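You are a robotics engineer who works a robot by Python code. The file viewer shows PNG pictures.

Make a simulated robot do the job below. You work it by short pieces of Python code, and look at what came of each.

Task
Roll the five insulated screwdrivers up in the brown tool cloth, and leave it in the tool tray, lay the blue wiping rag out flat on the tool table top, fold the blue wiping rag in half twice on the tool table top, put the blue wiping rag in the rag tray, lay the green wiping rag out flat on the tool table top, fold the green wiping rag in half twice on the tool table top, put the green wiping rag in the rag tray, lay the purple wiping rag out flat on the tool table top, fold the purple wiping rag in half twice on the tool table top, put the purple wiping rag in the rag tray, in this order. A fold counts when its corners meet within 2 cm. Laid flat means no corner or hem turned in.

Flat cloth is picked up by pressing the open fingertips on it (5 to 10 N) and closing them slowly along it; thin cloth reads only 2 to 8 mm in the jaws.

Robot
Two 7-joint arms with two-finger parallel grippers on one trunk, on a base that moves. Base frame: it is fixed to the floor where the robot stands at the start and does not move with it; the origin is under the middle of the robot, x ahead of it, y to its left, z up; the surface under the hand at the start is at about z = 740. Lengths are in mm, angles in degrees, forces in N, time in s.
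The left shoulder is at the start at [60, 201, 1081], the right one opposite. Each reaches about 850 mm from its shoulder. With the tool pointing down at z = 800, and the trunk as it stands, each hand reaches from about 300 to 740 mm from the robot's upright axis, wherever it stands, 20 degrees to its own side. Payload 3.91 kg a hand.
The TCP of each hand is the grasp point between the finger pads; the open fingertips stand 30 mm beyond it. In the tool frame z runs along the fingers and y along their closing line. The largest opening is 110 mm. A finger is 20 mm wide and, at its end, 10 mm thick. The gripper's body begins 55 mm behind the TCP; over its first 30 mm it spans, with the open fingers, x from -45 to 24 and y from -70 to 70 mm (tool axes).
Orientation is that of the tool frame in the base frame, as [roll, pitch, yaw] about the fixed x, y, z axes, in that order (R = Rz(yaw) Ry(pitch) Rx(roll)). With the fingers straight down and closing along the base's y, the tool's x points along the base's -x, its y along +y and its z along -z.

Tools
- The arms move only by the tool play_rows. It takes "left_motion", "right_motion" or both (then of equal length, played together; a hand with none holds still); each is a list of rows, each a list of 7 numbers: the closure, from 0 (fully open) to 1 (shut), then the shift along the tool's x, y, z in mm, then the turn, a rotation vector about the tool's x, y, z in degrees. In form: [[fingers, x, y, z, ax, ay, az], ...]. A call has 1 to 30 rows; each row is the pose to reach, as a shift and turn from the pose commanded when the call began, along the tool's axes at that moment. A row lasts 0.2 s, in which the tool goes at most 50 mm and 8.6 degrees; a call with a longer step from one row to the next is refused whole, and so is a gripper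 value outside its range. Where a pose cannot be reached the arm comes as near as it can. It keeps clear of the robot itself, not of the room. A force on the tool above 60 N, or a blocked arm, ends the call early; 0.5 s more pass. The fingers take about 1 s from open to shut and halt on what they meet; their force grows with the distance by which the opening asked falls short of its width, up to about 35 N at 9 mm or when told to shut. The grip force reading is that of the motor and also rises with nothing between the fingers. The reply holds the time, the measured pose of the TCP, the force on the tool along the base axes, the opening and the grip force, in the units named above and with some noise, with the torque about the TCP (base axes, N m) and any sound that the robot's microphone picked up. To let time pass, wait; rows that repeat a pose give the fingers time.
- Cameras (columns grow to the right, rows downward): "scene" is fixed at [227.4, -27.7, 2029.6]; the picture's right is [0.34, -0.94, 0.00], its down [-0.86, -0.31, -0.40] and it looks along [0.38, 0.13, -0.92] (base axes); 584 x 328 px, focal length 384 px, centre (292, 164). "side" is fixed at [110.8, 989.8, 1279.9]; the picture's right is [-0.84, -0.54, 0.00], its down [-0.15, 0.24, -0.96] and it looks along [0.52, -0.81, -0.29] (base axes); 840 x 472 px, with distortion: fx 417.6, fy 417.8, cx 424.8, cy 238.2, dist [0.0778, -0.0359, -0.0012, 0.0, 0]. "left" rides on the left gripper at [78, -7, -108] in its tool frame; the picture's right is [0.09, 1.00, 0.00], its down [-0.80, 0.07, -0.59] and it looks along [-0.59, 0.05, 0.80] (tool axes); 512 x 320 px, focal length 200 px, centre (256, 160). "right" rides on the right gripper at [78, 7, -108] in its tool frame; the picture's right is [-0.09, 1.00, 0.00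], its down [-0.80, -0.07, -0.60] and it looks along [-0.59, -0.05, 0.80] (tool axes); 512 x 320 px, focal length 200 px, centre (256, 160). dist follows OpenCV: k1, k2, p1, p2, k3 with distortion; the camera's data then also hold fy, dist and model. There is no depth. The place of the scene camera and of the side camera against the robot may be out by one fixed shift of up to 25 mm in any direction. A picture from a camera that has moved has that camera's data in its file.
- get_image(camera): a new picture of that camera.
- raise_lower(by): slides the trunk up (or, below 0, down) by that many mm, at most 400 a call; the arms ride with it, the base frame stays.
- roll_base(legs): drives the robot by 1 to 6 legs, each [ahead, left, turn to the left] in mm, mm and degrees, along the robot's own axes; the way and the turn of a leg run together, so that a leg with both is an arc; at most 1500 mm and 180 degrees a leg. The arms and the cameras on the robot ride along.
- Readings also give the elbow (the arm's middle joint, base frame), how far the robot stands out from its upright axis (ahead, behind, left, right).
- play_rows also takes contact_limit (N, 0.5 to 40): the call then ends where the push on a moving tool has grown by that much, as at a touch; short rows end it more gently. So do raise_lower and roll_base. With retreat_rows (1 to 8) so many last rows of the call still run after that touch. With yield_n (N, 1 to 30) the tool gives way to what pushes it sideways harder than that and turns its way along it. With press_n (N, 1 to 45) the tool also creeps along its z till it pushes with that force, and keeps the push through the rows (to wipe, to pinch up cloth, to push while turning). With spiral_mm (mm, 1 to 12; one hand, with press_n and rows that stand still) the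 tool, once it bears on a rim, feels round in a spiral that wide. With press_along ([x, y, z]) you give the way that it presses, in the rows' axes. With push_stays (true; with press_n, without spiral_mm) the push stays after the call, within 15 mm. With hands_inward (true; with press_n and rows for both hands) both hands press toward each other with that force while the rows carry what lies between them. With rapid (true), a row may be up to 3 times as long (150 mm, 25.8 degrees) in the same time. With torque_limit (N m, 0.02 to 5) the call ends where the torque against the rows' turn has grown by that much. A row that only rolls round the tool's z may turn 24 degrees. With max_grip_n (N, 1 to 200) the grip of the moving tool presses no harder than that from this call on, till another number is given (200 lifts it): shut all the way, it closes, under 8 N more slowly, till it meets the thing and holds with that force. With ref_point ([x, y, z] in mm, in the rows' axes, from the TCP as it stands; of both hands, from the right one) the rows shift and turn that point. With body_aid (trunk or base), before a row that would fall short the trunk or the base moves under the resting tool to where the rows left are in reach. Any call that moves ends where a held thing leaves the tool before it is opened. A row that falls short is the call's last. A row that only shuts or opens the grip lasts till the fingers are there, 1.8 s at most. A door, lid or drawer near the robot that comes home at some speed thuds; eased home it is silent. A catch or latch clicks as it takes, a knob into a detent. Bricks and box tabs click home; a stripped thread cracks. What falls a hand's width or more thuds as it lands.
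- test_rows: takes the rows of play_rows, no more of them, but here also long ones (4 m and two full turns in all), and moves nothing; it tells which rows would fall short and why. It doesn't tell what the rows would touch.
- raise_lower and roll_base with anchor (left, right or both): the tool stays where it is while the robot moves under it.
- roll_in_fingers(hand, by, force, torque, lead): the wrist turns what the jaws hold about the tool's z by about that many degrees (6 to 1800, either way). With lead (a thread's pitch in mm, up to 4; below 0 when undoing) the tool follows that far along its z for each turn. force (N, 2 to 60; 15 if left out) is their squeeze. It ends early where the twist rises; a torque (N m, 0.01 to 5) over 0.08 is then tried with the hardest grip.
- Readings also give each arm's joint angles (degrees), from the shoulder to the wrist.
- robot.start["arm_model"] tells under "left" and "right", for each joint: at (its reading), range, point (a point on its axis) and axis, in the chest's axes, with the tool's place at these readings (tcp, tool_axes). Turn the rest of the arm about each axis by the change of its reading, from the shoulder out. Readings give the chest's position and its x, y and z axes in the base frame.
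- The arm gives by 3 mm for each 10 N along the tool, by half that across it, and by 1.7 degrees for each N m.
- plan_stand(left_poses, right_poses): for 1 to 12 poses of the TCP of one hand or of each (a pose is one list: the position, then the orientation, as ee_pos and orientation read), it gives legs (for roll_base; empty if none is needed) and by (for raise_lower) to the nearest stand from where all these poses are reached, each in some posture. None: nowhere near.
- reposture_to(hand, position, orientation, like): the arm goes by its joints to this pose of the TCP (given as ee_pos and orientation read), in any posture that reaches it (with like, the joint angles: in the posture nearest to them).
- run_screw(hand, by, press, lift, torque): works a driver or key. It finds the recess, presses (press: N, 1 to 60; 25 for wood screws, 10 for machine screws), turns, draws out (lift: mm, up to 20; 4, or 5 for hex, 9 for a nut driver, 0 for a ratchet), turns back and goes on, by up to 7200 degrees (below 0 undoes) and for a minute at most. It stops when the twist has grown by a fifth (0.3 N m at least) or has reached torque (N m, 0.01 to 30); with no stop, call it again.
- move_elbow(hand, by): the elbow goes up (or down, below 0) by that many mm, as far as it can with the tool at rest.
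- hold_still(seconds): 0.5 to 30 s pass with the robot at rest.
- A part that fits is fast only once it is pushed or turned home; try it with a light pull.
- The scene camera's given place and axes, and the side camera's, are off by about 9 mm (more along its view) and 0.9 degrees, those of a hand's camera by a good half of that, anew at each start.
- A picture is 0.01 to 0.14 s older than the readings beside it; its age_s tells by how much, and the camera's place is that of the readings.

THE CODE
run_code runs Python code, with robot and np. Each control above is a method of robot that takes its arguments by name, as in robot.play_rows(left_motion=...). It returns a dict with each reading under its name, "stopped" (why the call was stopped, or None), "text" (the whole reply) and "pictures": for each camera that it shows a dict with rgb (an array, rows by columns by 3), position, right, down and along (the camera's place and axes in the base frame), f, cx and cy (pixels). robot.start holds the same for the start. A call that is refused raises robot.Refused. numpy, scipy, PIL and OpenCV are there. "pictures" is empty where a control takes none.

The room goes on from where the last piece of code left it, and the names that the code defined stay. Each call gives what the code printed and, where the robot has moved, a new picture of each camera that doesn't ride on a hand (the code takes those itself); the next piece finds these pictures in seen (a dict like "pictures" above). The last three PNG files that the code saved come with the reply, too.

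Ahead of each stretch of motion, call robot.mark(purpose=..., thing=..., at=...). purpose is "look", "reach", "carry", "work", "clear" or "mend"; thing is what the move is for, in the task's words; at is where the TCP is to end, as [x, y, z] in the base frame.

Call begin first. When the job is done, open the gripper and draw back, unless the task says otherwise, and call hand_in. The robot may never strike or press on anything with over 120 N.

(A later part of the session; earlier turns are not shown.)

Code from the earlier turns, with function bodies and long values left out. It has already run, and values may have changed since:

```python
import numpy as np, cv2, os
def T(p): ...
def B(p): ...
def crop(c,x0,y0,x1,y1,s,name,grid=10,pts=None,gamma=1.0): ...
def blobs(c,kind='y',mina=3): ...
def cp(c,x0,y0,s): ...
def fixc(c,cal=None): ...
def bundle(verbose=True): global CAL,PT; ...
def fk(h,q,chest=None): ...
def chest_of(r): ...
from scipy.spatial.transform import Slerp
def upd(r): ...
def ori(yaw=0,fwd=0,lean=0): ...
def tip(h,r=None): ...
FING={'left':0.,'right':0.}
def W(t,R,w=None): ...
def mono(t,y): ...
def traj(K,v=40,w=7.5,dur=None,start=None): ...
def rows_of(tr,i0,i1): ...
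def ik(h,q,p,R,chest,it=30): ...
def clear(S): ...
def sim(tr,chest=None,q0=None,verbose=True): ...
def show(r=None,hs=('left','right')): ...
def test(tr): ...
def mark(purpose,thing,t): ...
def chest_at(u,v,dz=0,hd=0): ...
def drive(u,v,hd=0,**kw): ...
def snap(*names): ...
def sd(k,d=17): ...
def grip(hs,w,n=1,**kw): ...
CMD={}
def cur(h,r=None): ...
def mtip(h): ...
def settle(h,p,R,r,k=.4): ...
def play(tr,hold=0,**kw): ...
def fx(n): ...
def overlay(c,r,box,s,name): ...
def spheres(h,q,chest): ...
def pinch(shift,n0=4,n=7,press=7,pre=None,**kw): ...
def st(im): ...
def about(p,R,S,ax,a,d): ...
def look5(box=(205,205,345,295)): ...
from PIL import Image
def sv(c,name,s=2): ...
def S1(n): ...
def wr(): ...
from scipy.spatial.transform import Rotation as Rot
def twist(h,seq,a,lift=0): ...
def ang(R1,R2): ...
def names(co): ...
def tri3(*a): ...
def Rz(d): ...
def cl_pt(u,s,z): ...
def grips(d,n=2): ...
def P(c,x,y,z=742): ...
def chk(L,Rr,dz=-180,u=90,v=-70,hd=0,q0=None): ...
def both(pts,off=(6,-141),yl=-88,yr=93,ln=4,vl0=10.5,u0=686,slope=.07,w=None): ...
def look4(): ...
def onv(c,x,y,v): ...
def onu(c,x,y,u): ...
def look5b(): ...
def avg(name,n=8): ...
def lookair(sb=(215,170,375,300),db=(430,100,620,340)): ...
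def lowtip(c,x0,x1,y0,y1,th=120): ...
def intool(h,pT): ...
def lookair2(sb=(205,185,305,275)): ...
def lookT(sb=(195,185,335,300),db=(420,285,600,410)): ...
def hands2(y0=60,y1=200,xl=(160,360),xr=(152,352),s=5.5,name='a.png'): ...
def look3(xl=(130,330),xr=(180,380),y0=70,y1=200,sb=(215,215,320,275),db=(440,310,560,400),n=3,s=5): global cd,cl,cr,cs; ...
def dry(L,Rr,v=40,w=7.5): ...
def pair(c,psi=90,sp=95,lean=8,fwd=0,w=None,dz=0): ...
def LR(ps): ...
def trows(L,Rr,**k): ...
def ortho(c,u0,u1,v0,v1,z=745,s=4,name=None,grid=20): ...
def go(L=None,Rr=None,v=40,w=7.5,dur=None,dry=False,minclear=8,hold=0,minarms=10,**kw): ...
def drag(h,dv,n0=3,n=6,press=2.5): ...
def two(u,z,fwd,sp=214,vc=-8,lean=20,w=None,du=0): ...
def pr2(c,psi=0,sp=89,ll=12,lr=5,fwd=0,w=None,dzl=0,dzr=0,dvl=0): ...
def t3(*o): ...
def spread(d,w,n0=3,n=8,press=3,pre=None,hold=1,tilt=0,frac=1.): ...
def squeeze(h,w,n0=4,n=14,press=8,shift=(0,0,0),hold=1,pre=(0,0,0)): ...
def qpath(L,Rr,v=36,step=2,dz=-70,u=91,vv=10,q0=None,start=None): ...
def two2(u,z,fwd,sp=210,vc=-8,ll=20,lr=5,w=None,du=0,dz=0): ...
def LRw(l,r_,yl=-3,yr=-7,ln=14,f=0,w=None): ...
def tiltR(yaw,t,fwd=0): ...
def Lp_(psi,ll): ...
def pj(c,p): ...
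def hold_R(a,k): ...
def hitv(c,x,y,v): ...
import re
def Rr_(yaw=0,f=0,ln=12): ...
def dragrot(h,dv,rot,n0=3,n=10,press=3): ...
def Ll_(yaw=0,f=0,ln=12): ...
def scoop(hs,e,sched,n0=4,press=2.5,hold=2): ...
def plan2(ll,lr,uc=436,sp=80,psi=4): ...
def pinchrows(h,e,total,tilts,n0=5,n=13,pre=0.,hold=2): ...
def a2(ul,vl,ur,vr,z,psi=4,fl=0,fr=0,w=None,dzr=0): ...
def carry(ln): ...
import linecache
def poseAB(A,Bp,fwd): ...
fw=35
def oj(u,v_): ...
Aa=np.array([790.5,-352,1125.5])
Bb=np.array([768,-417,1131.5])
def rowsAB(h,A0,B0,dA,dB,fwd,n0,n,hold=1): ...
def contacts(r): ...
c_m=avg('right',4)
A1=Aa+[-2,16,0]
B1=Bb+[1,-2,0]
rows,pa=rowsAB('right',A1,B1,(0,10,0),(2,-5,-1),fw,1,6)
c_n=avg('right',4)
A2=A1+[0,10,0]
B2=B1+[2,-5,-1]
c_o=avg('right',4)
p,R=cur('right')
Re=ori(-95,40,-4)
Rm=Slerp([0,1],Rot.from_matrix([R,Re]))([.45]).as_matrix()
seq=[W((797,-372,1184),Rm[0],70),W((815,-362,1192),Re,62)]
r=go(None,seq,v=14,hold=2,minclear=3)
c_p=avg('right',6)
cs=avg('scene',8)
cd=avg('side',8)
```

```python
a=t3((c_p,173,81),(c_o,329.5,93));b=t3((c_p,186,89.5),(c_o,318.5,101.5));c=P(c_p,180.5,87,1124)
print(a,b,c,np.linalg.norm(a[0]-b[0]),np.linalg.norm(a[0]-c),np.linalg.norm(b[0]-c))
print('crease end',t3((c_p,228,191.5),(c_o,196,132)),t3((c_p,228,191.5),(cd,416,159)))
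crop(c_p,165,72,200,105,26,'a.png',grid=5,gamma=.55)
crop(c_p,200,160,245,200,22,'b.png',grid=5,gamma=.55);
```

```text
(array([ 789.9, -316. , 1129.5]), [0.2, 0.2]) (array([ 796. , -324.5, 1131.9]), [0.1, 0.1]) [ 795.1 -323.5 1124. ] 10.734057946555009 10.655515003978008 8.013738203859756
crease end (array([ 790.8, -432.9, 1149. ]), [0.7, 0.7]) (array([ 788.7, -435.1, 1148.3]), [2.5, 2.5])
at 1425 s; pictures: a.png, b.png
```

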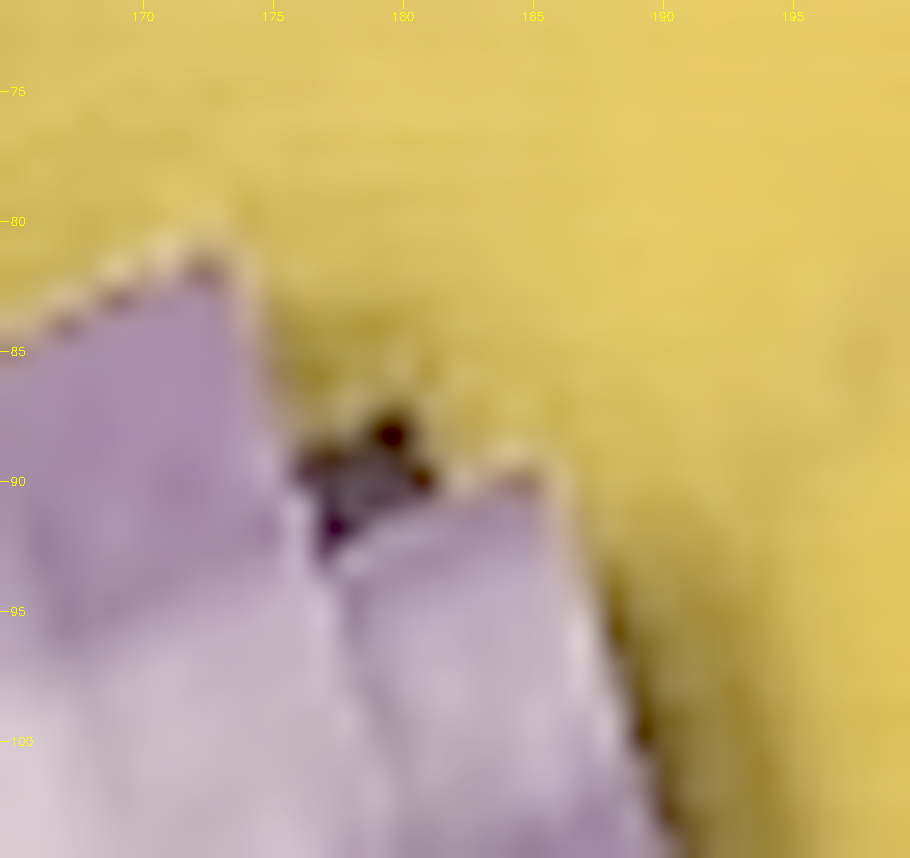

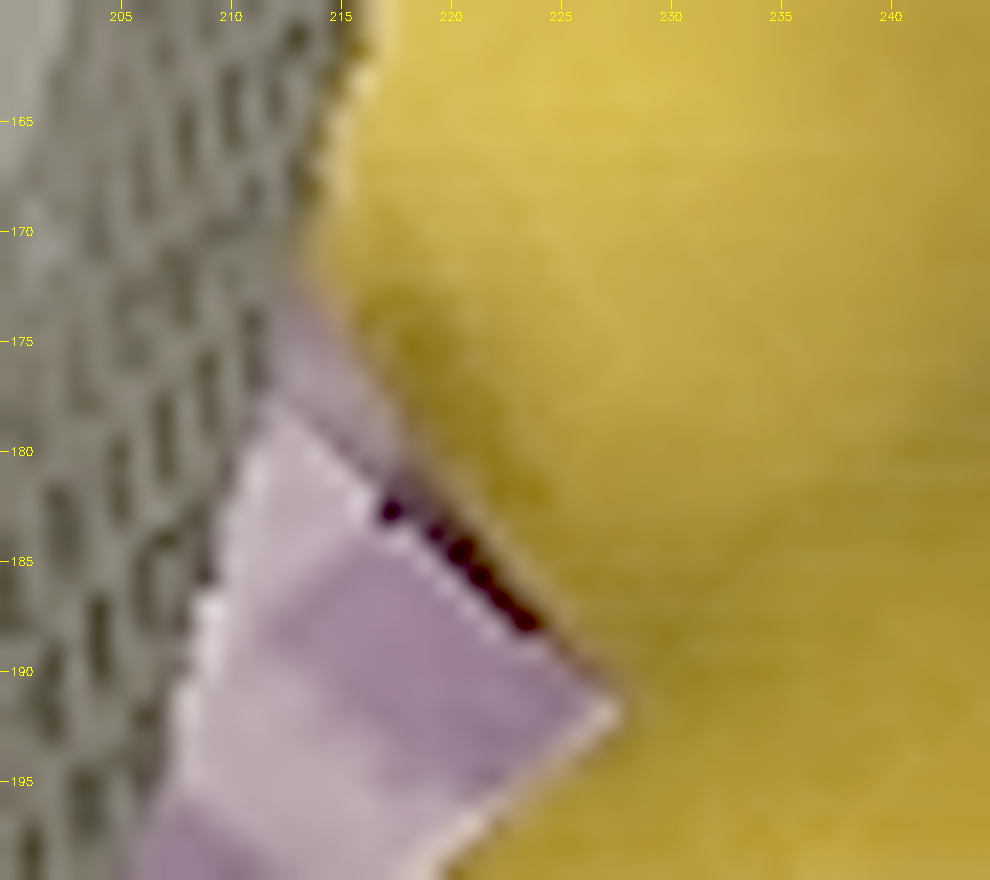

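```python
Rp=ori(-90,28,-10)
seq=[W((800,-400,1178),ori(-92,34,-8),20),W((789,-428,1162),ori(-90,30,-10),0),W((788,-434,1146),Rp,0),W((788,-436,1137),Rp,0)]
dry(None,seq,14);chk(None,seq[-2:]+[W((788,-436,1133),Rp,0)],dz=-70,u=91,v=10)
p_,R_,_=seq[-1]
print([ (p_+R_@[x,y,z]).round() for x in(-45,) for y in(-70,70) for z in(-55,-85)])
```

```text
sim right rows 8 clear (-32, 'body-ytray', 7) ikerr 77.6 q [ 11.  56. -50.   2.  28.  92.  73.] elbow [ 426. -303. 1172.]
 arms (271, 'upper/upper', 8)
 r [ 788. -434. 1146.] e75 (-32, 'body-ytray') [ 11  57 -49   2  28  95  74]
 r [ 788. -436. 1137.] e49 (-26, 'body-ytray') [ 10  56 -49   2  28  92  73]
 r [ 788. -436. 1133.] e34 (-20, 'body-ytray') [ 10  56 -50   2  27  91  72]
[array([ 683., -466., 1185.]), array([ 669., -460., 1211.]), array([ 807., -466., 1251.]), array([ 793., -460., 1277.])]
at 1425 s; pictures: none, as the robot has not moved
```

```python
for u,f,ln in((784,29,-14),(786,30,-15),(786,31,-16)):
    Rp=ori(-92,f,ln)
    seq=[W((798,-400,1176),ori(-93,36,-10),20),W((u+1,-427,1161),ori(-92,f+3,ln),0),W((u,-433,1146),ori(-92,f+1,ln),0),W((u,-436,1137),Rp,0)]
    print(u,f,ln);dry(None,seq+[W((u,-436,1134),Rp,0)],14);trows(None,seq,v=14)
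    p_,R_,_=W((u,-436,1134),Rp,0)
    print([ (p_+R_@[x,y,z]).round() for x in(-45,) for y in(-70,70) for z in(-55,)])
```

```text
784 29 -14
 sim right rows 9 clear (1, 'body-ytray', 9) ikerr 0.3 q [ -1.  50. -54.  18.  22.  80.  71.] elbow [ 409. -260. 1218.]
 arms (271, 'upper/upper', 9)
every row is in reach
[array([ 676., -457., 1180.]), array([ 798., -461., 1249.])]
786 30 -15
 sim right rows 9 clear (-1, 'body-ytray', 9) ikerr 0.3 q [ -3.  49. -55.  21.  21.  77.  71.] elbow [ 406. -253. 1225.]
 arms (271, 'upper/upper', 9)
every row is in reach
[array([ 677., -455., 1179.]), array([ 798., -460., 1250.])]
786 31 -16
 sim right rows 9 clear (-3, 'body-ytray', 9) ikerr 0.2 q [ -5.  48. -56.  26.  20.  73.  71.] elbow [ 401. -245. 1233.]
 arms (271, 'upper/upper', 9)
every row is in reach
[array([ 677., -453., 1177.]), array([ 796., -458., 1250.])]
at 1425 s; pictures: scene, side
```

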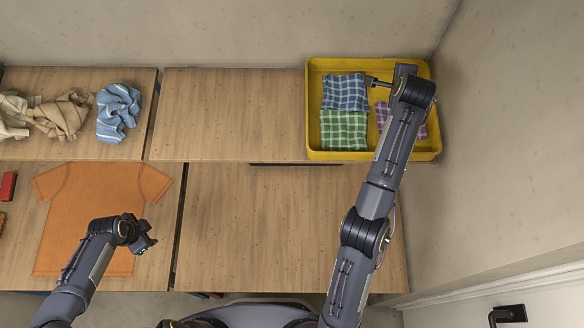

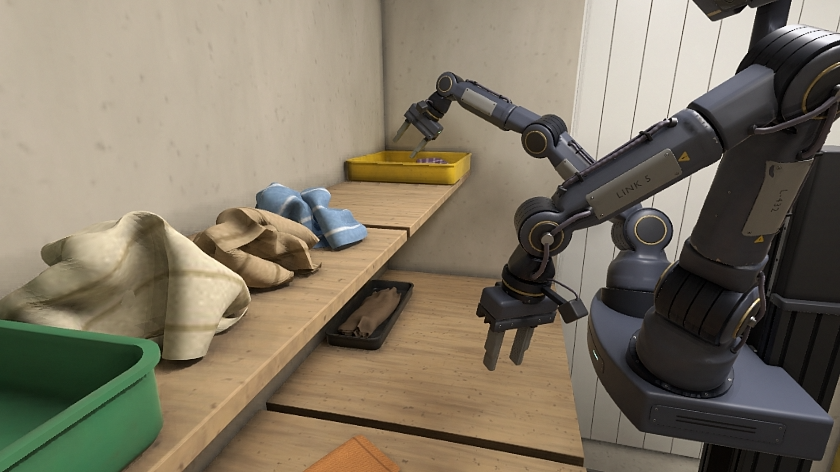

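```python
u,f,ln=784,29,-14;Rp=ori(-92,f,ln)
seq=[W((798,-400,1176),ori(-93,36,-10),20),W((u+1,-427,1161),ori(-92,f+3,ln),0),W((u,-433,1146),ori(-92,f+1,ln),0),W((u,-436,1138),Rp,0)]
mark('work','purple wiping rag',seq[-1][0])
r=go(None,seq,v=[16,16,10,6],hold=1,minclear=2);print(tip('right'),r['stopped'],r['right_wrist_force'])
r=squeeze('right',0,n0=5,n=2,press=10,hold=5);print(tip('right'),r['stopped'],r['right_wrist_force'])
c_q=avg('right',3)
t=tip('right')
seq=[W(t+[0,1,16],ori(-92,f+2,ln),0),W((786,-410,1172),ori(-92,35,-11),25),W((775,-375,1192),ori(-92,35,-6),60)]
dry(None,seq,14)
mark('clear','purple wiping rag',seq[-1][0])
r=go(None,seq,v=[8,14,16],hold=4,minclear=-1);print(tip('right'))
c_r=avg('right',6);cs=avg('scene',8);cd=avg('side',8)
crop(c_r,130,20,330,200,5.3,'a.png',grid=10,gamma=.8)
Image.fromarray(np.hstack([ortho(c,660,830,-470,-290,1128,3.5) for c in (c_q,c_r)])).save('b.png')
Image.fromarray(np.vstack([crop(cd,400,140,465,170,15,None,grid=5,gamma=.8),crop(cs,360,90,435,150,13,None,grid=5,gamma=.8)])).save('c.png')
```

```text
[ 783.75 -435.41 1137.97] None [-1.2, -0.5, -0.7]
[ 783.01 -436.38 1133.7 ] None [-1.5, 0.0, 11.1]
 sim right rows 8 clear (0, 'body-ytray', 0) ikerr 0.2 q [ -8.  43. -51.  24.  23.  79.  72.] elbow [ 377. -242. 1257.]
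 arms (271, 'upper/upper', 8)
[ 775.95 -375.32 1189.04]
at 1432 s; pictures: scene, side, a.png, b.png, c.png
```

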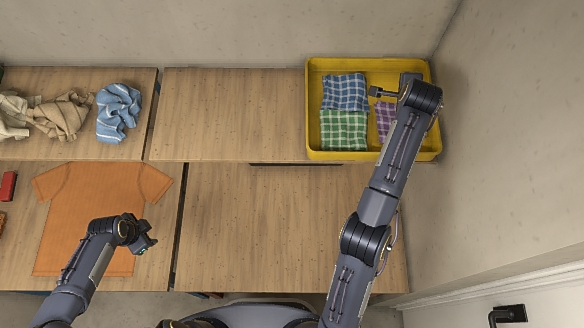

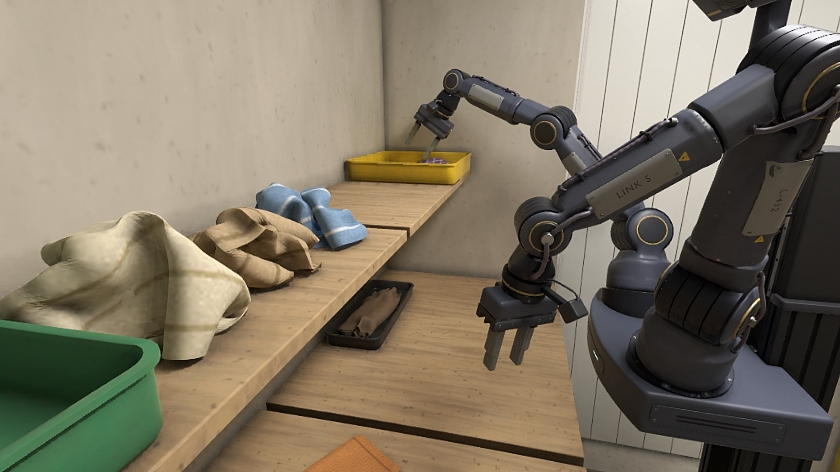

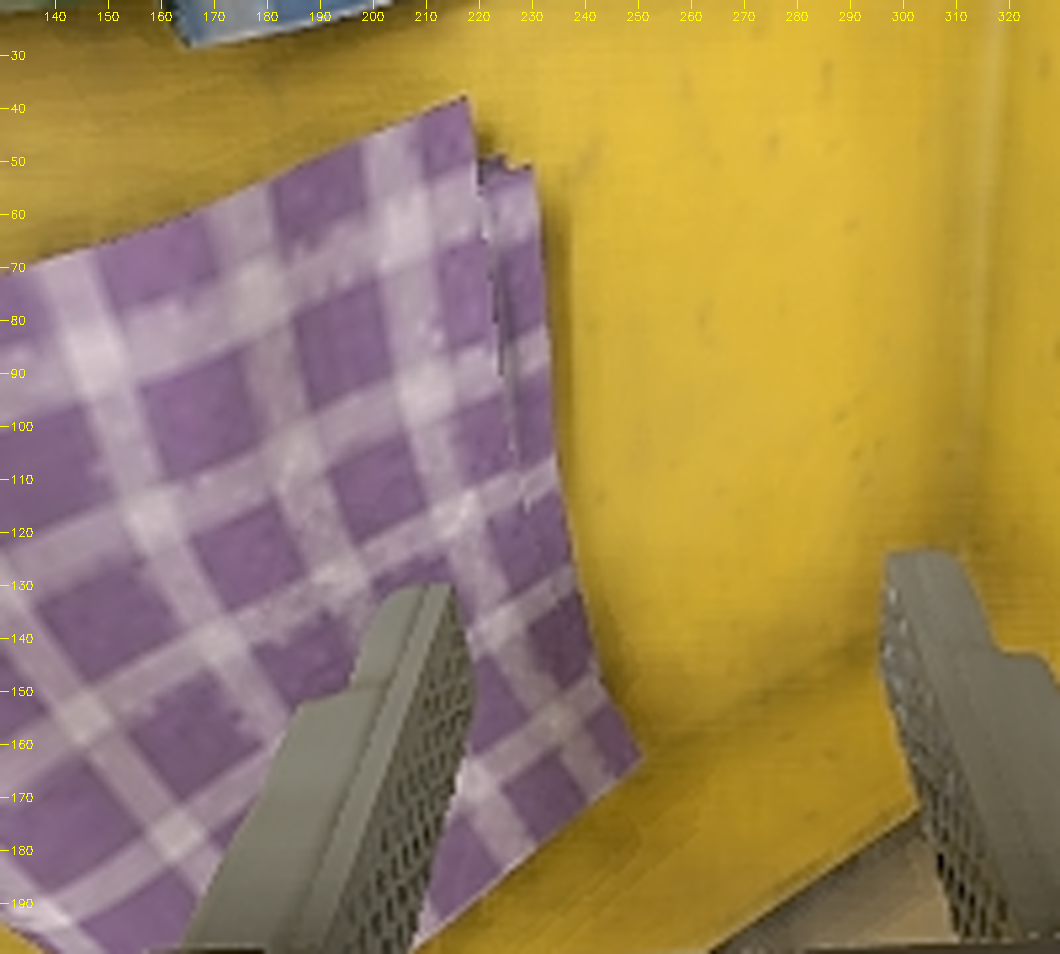

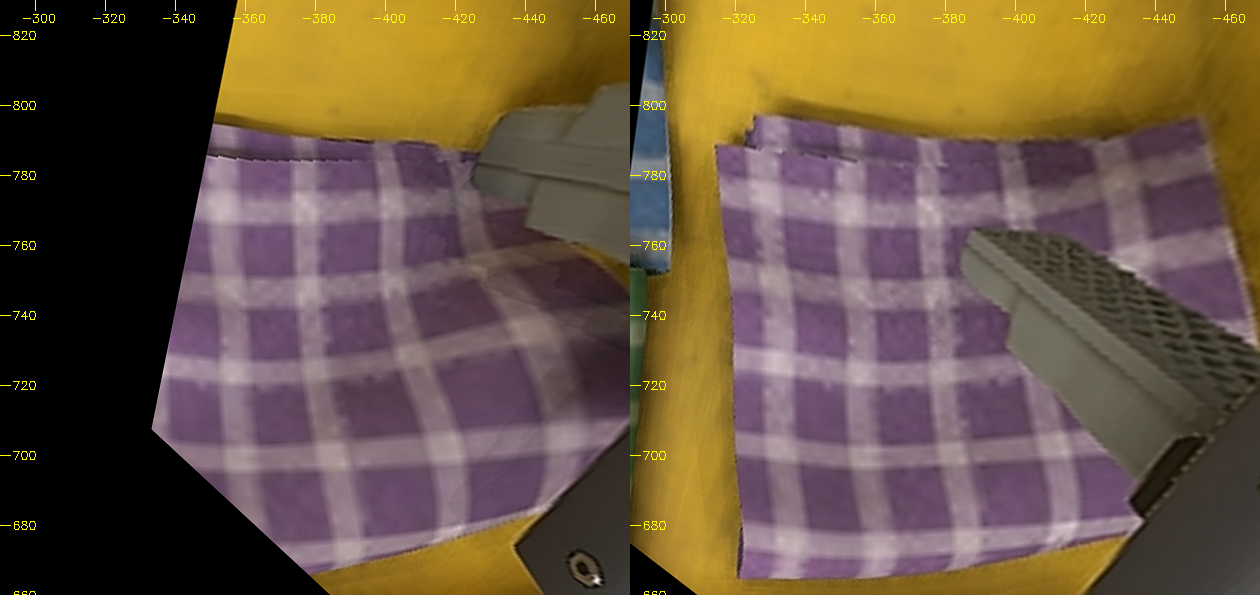

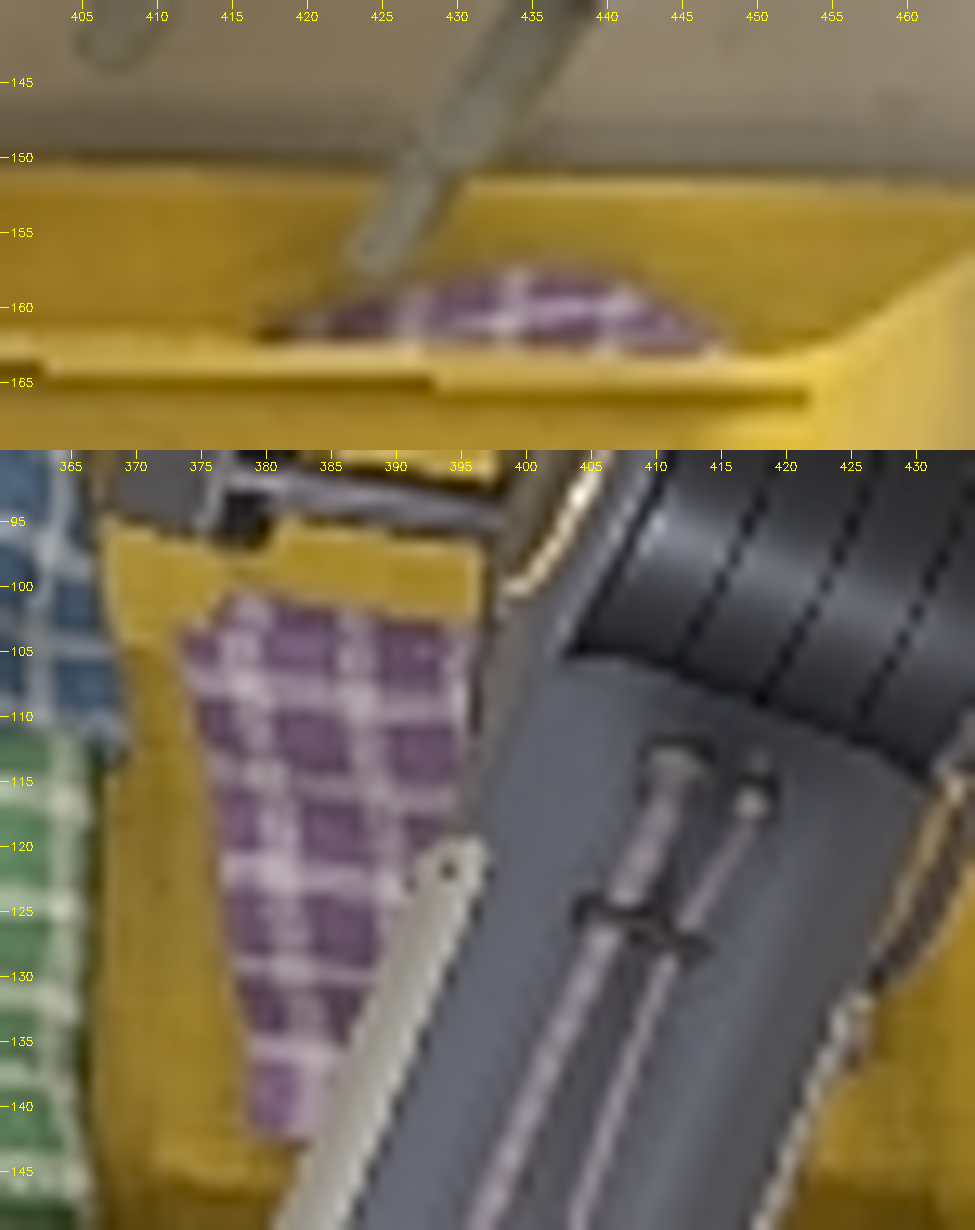

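```python
a=P(c_r,217.5,37.5,1129.5);b=P(c_r,230.5,51,1131.5);c=P(c_r,225.5,48.5,1124)
print(np.linalg.norm(a-b),np.linalg.norm(a-c),'crease end',t3((c_r,251,163),(cd,416.5,161.5)))
s1=[W((752,-315,1222),ori(-88,35,-3),90),W((722,-240,1246),ori(-80,32,0),110)]
s2=[W((622,-215,1272),ori(-58,28,0),110),W((540,-205,1250),ori(-38,20,0),110),W((480,-200,1170),ori(-20,12,0),110)]
pl,Rl=cur('left');Lw=[(pl,Rl,0.3),(pl,Rl,0.0)]
dry(None,s1+s2,32);trows(None,s1+s2,v=32)
mark('clear','purple wiping rag',s2[-1][0])
r=go(Lw,s1,v=30,hold=1);print(tip('right'),r['stopped'])
c_s=avg('right',6)
crop(c_s,60,0,460,230,2.9,'a.png',grid=20,gamma=.85)
ortho(c_s,610,900,-460,-130,1130,3,'b.png');
```

```text
13.713132391981 13.729894391436494 crease end (array([ 788.2, -440.9, 1140.2]), [2.4, 2.4])
 sim right rows 15 clear (47, 'body-ytray', 0) ikerr 0.3 q [-77.  -1. -52.  85. -24.  93.  41.] elbow [ 150. -314. 1326.]
 arms (271, 'upper/upper', 15)
every row is in reach
[ 722.   -240.05 1246.17] None
at 1434 s; pictures: scene, side, a.png, b.png
```

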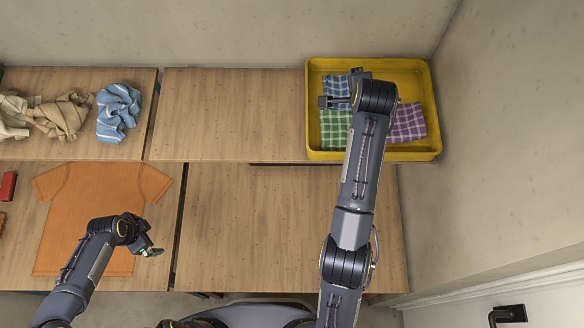

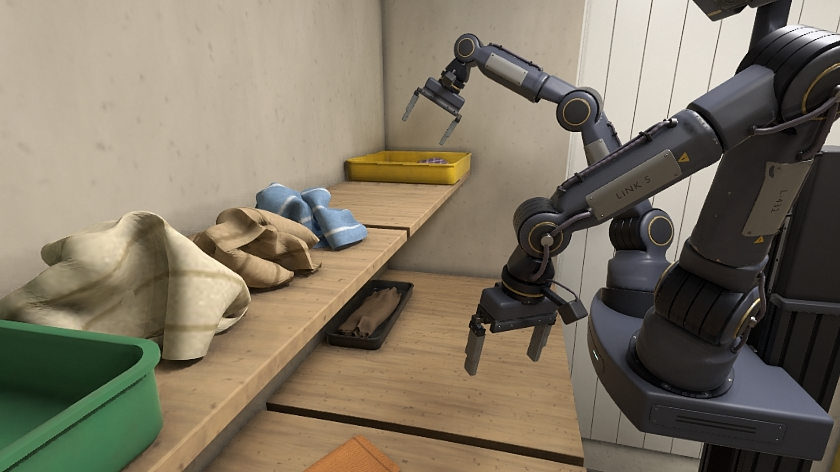

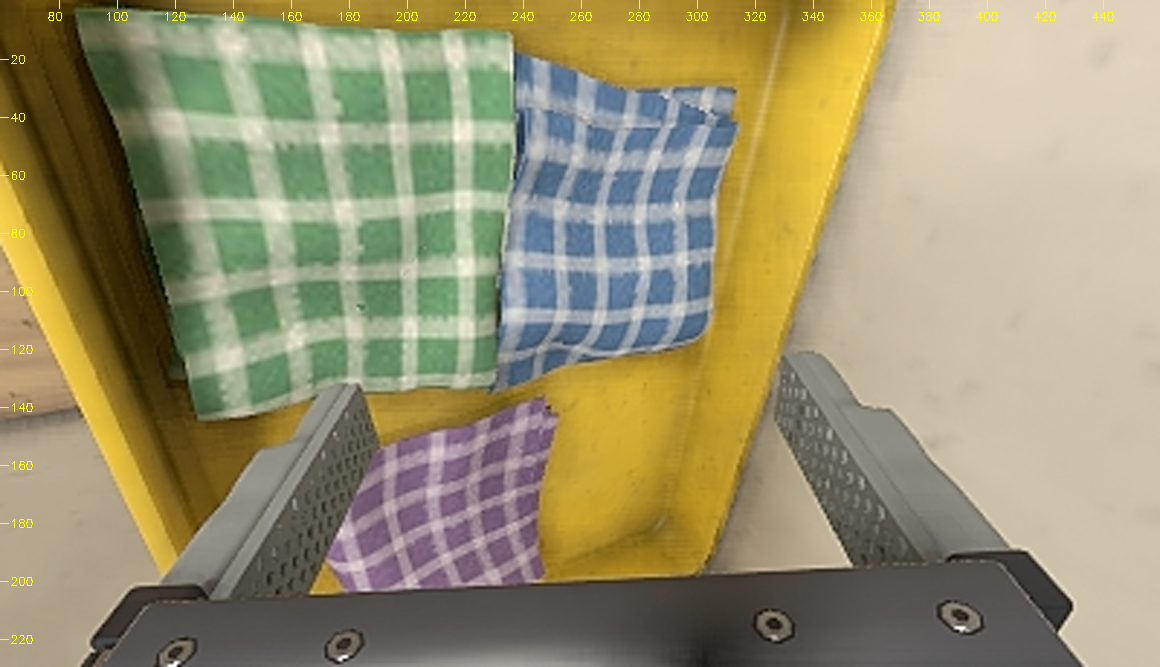

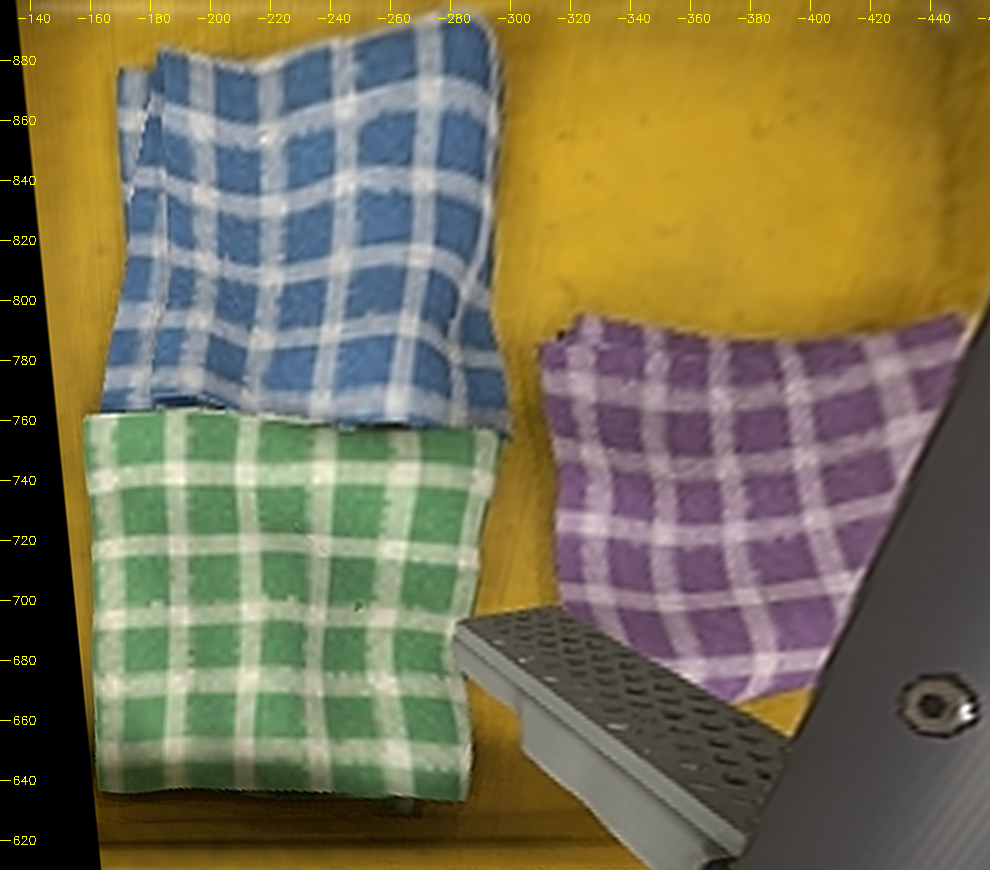

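```python
c_s=avg('right',12)
print(T(np.array(c_s['position'])))
crop(c_s,70,0,250,50,6.4,'a.png',grid=10,gamma=.6)
crop(c_s,225,5,325,65,11,'b.png',grid=5,gamma=.7)
crop(c_s,70,0,140,150,6,'c.png',grid=10,gamma=.5)
ks=sorted([k for k in linecache.cache if k.startswith('code')],key=lambda s:int(re.sub(r'\D','',s) or 0))
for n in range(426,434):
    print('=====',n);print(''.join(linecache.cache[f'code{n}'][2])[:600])
```

```text
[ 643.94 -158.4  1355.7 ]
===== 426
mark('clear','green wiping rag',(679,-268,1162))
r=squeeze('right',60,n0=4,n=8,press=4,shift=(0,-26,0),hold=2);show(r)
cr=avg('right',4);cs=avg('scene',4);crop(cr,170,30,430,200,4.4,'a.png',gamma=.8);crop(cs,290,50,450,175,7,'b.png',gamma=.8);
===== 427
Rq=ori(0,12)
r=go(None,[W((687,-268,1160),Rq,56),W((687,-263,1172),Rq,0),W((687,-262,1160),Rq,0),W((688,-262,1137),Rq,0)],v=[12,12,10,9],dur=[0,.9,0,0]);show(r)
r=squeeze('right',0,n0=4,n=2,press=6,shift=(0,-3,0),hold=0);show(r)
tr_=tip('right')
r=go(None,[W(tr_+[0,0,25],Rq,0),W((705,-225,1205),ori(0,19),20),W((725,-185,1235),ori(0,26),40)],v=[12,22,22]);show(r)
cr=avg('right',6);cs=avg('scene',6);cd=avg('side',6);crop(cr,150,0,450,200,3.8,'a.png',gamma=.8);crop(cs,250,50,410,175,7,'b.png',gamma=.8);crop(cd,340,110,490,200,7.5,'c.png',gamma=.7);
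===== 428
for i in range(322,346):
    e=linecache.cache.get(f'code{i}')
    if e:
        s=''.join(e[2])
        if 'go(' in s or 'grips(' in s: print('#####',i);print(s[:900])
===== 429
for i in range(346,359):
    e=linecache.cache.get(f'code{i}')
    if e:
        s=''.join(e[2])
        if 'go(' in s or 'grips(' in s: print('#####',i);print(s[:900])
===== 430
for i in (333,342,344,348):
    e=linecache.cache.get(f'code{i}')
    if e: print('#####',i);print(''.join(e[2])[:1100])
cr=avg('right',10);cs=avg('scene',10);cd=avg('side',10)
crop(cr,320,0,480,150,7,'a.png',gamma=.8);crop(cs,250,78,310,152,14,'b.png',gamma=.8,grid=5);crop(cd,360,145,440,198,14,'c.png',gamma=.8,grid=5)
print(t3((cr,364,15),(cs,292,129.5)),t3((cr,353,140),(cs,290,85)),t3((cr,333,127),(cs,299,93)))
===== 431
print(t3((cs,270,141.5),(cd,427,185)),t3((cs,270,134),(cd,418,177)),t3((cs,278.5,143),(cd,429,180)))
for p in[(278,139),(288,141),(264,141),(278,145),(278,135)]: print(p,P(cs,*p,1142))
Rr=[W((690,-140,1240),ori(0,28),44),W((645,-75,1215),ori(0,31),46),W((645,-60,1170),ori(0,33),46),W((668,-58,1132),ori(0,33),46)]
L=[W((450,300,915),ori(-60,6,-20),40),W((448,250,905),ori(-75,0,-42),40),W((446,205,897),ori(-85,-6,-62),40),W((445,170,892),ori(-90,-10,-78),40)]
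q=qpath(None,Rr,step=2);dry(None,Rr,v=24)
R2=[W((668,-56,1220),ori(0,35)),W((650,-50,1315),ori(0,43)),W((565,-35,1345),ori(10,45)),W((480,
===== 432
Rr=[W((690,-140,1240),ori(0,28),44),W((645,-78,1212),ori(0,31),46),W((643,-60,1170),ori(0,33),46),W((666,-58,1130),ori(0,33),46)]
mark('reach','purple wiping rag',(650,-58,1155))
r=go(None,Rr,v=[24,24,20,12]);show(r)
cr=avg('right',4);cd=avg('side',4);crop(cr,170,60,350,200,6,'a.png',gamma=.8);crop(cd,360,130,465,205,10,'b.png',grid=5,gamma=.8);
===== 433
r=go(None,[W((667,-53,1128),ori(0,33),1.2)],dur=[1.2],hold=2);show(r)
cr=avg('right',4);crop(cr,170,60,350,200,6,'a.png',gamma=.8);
at 1434 s; pictures: a.png, b.png, c.png
```

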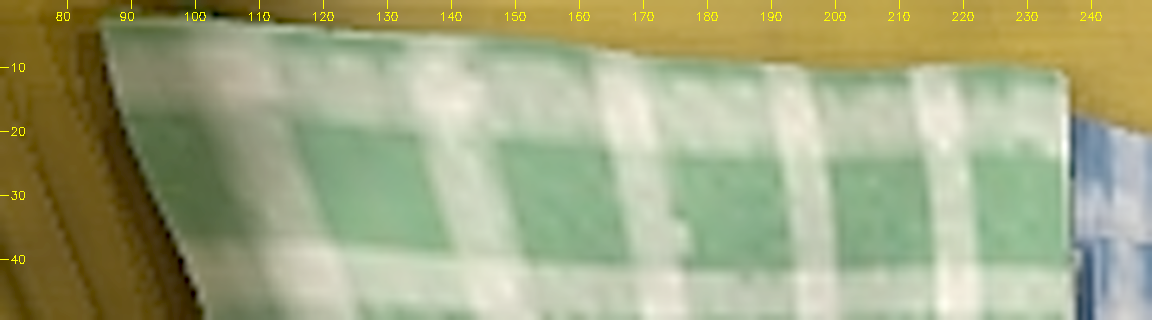

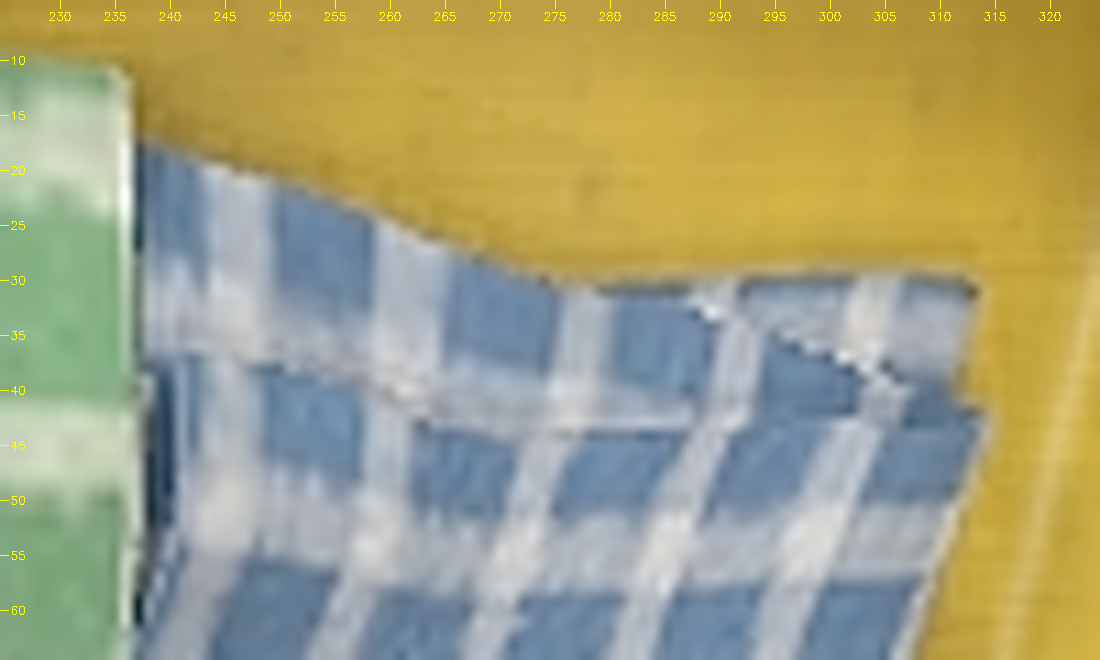

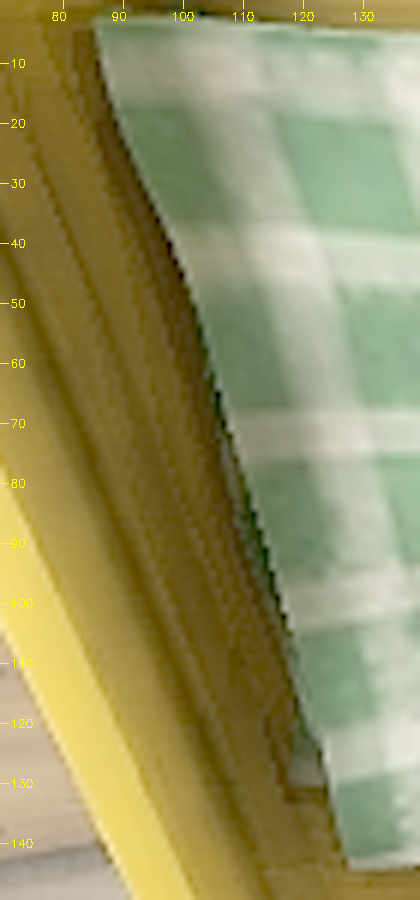

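```python
Rv=ori(-55,22,0);camT=np.array([578,-85,1310.]);tcp=camT-Rv@[78,7,-108];tp=tcp+30*Rv[:,2];print(tp)
s1=[W((690,-195,1240),ori(-68,28,0),110),W(tp,Rv,110)]
s2=[W((590,-160,1235),ori(-42,20,0),110),W((530,-175,1215),ori(-30,16,0),110),W((475,-195,1150),ori(-18,11,0),110)]
dry(None,s1+s2,30)
r=go(None,s1,v=30,hold=1);print(tip('right'),r['stopped'])
c_t=avg('right',12)
crop(c_t,100,0,460,230,3.2,'a.png',grid=20,gamma=.7)
x,y=pj(c_t,np.array([636,-162,1130.]))[:2];print(x,y)
crop(c_t,x-50,y-25,x+70,y+70,9,'b.png',grid=10,gamma=.55);
```

```text
[ 665.86 -152.91 1196.66]
 sim right rows 13 clear (87, 'body-ytray', 4) ikerr 0.2 q [-75.  -2. -49.  89. -24.  90.  41.] elbow [ 148. -317. 1325.]
 arms (271, 'upper/upper', 13)
[ 665.74 -152.98 1196.52] None
204.4 96.7
at 1436 s; pictures: scene, side, a.png, b.png
```

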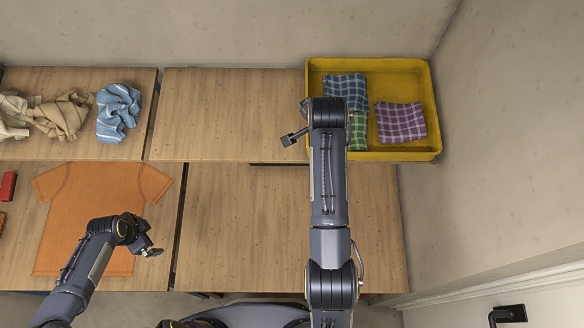

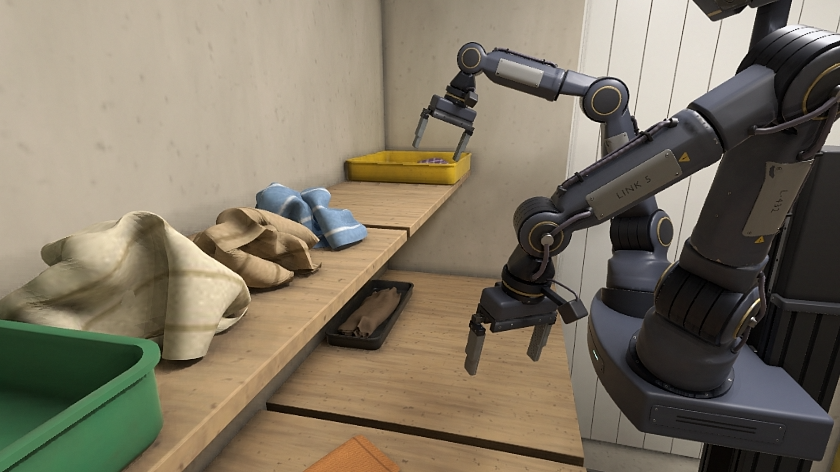

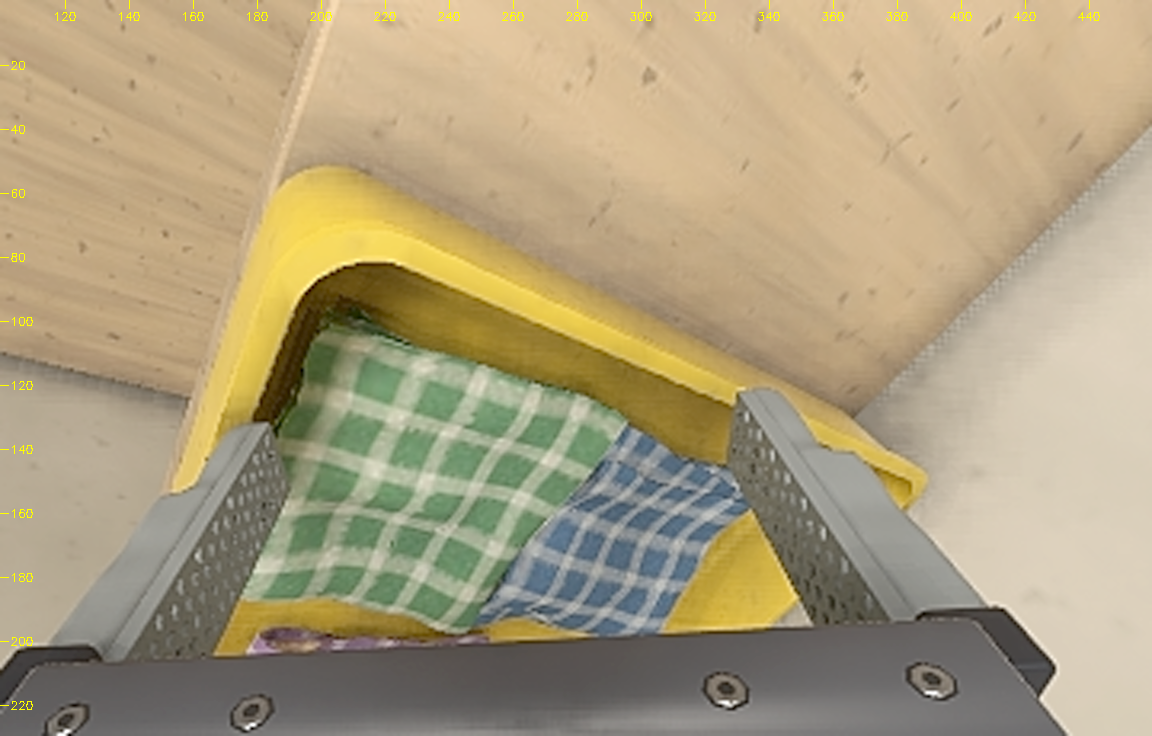

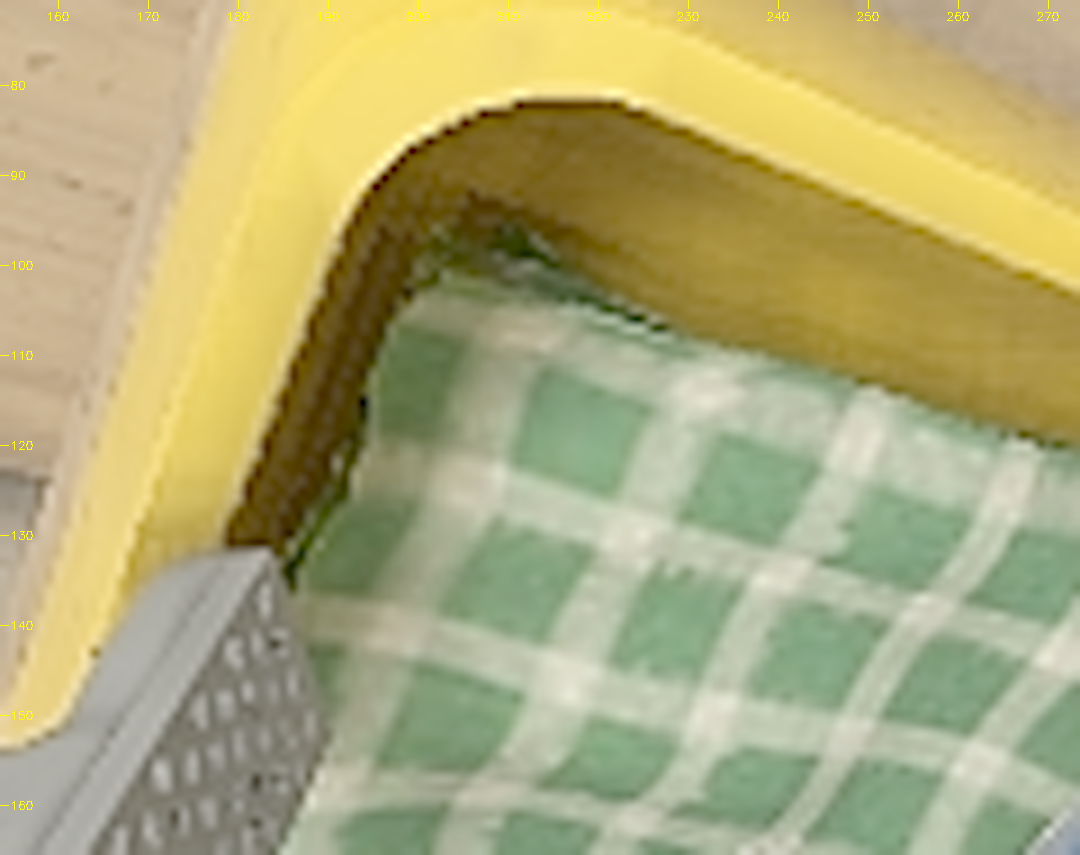

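```python
print(r['right_wrist_force'],r['stopped'])
c_t=avg('right',20)
crop(c_t,188,86,238,126,22,'a.png',grid=5,gamma=.6)
tp_=t3((c_t,202,100),(c_s,85.5,2.5));print(tp_)
for xy in((208,95.5),(203,96),(210,97)): 
    q_=P(c_t,*xy,1124);print(q_,np.linalg.norm(q_-tp_[0]))
p,R=cur('right');print([ (p+R@[x,y,30]).round() for x in(-10,10) for y in(-65,65)])
```

```text
[-0.6, -0.9, 1.1] None
(array([ 635.7, -163.7, 1132.5]), [1.7, 1.7])
[ 640.8 -162.2 1124. ] 10.025467570143503
[ 636.6 -164.5 1124. ] 8.5848704125339
[ 643.1 -163.  1124. ] 11.291589790636198
[array([ 622., -198., 1179.]), array([ 720., -124., 1219.]), array([ 611., -182., 1175.]), array([ 710., -108., 1214.])]
at 1436 s; pictures: a.png
```

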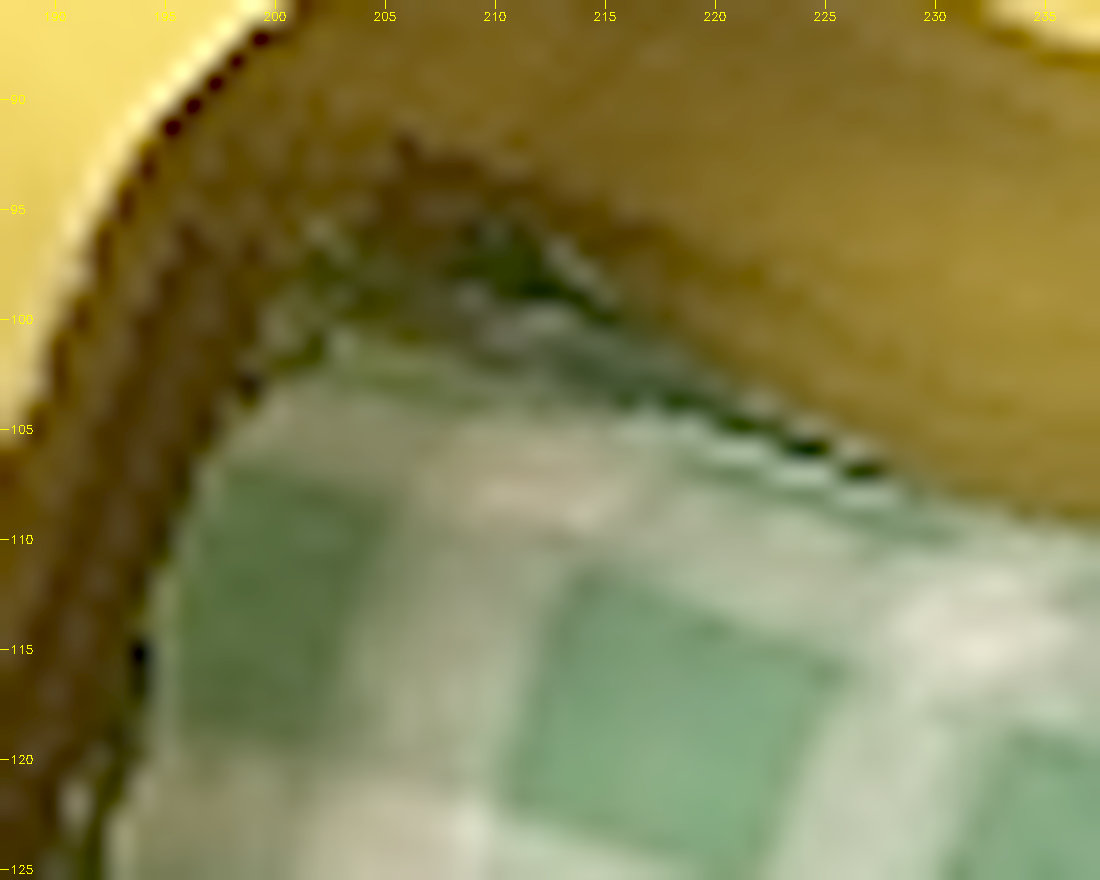

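```python
s2=[W((657,-153,1218),ori(-52,22,0),110),W((595,-160,1240),ori(-42,20,0),110),W((530,-175,1215),ori(-30,16,0),110),W((475,-195,1150),ori(-18,11,0),110)]
dry(None,s2,30)
mark('clear','purple wiping rag',s2[-1][0])
r=go(None,s2,v=[18,30,32,30],hold=3);print(tip('right'),r['stopped'],r['right_width'],r['left_width'])
cs=avg('scene',10);cd=avg('side',10)
s0=robot.start['pictures']
Image.fromarray(np.vstack([cv2.resize(s0['scene']['rgb'],None,fx=1.8,fy=1.8,interpolation=cv2.INTER_CUBIC),cv2.resize(cs['rgb'],None,fx=1.8,fy=1.8,interpolation=cv2.INTER_CUBIC)])).save('a.png')
crop(cs,290,50,450,175,7,'b.png',gamma=.85)
Image.fromarray(np.hstack([crop(s0['side'],300,130,500,370,3,None,grid=0),crop(cd,300,130,500,370,3,None,grid=0)])).save('c.png')
```

```text
sim right rows 10 clear (83, 'body-ytray', 0) ikerr 0.2 q [-76.  -2. -51.  89. -24.  90.  41.] elbow [ 149. -317. 1324.]
 arms (271, 'upper/upper', 10)
[ 474.93 -194.83 1149.5 ] None 109.7 109.8
at 1438 s; pictures: scene, side, a.png, b.png, c.png
```

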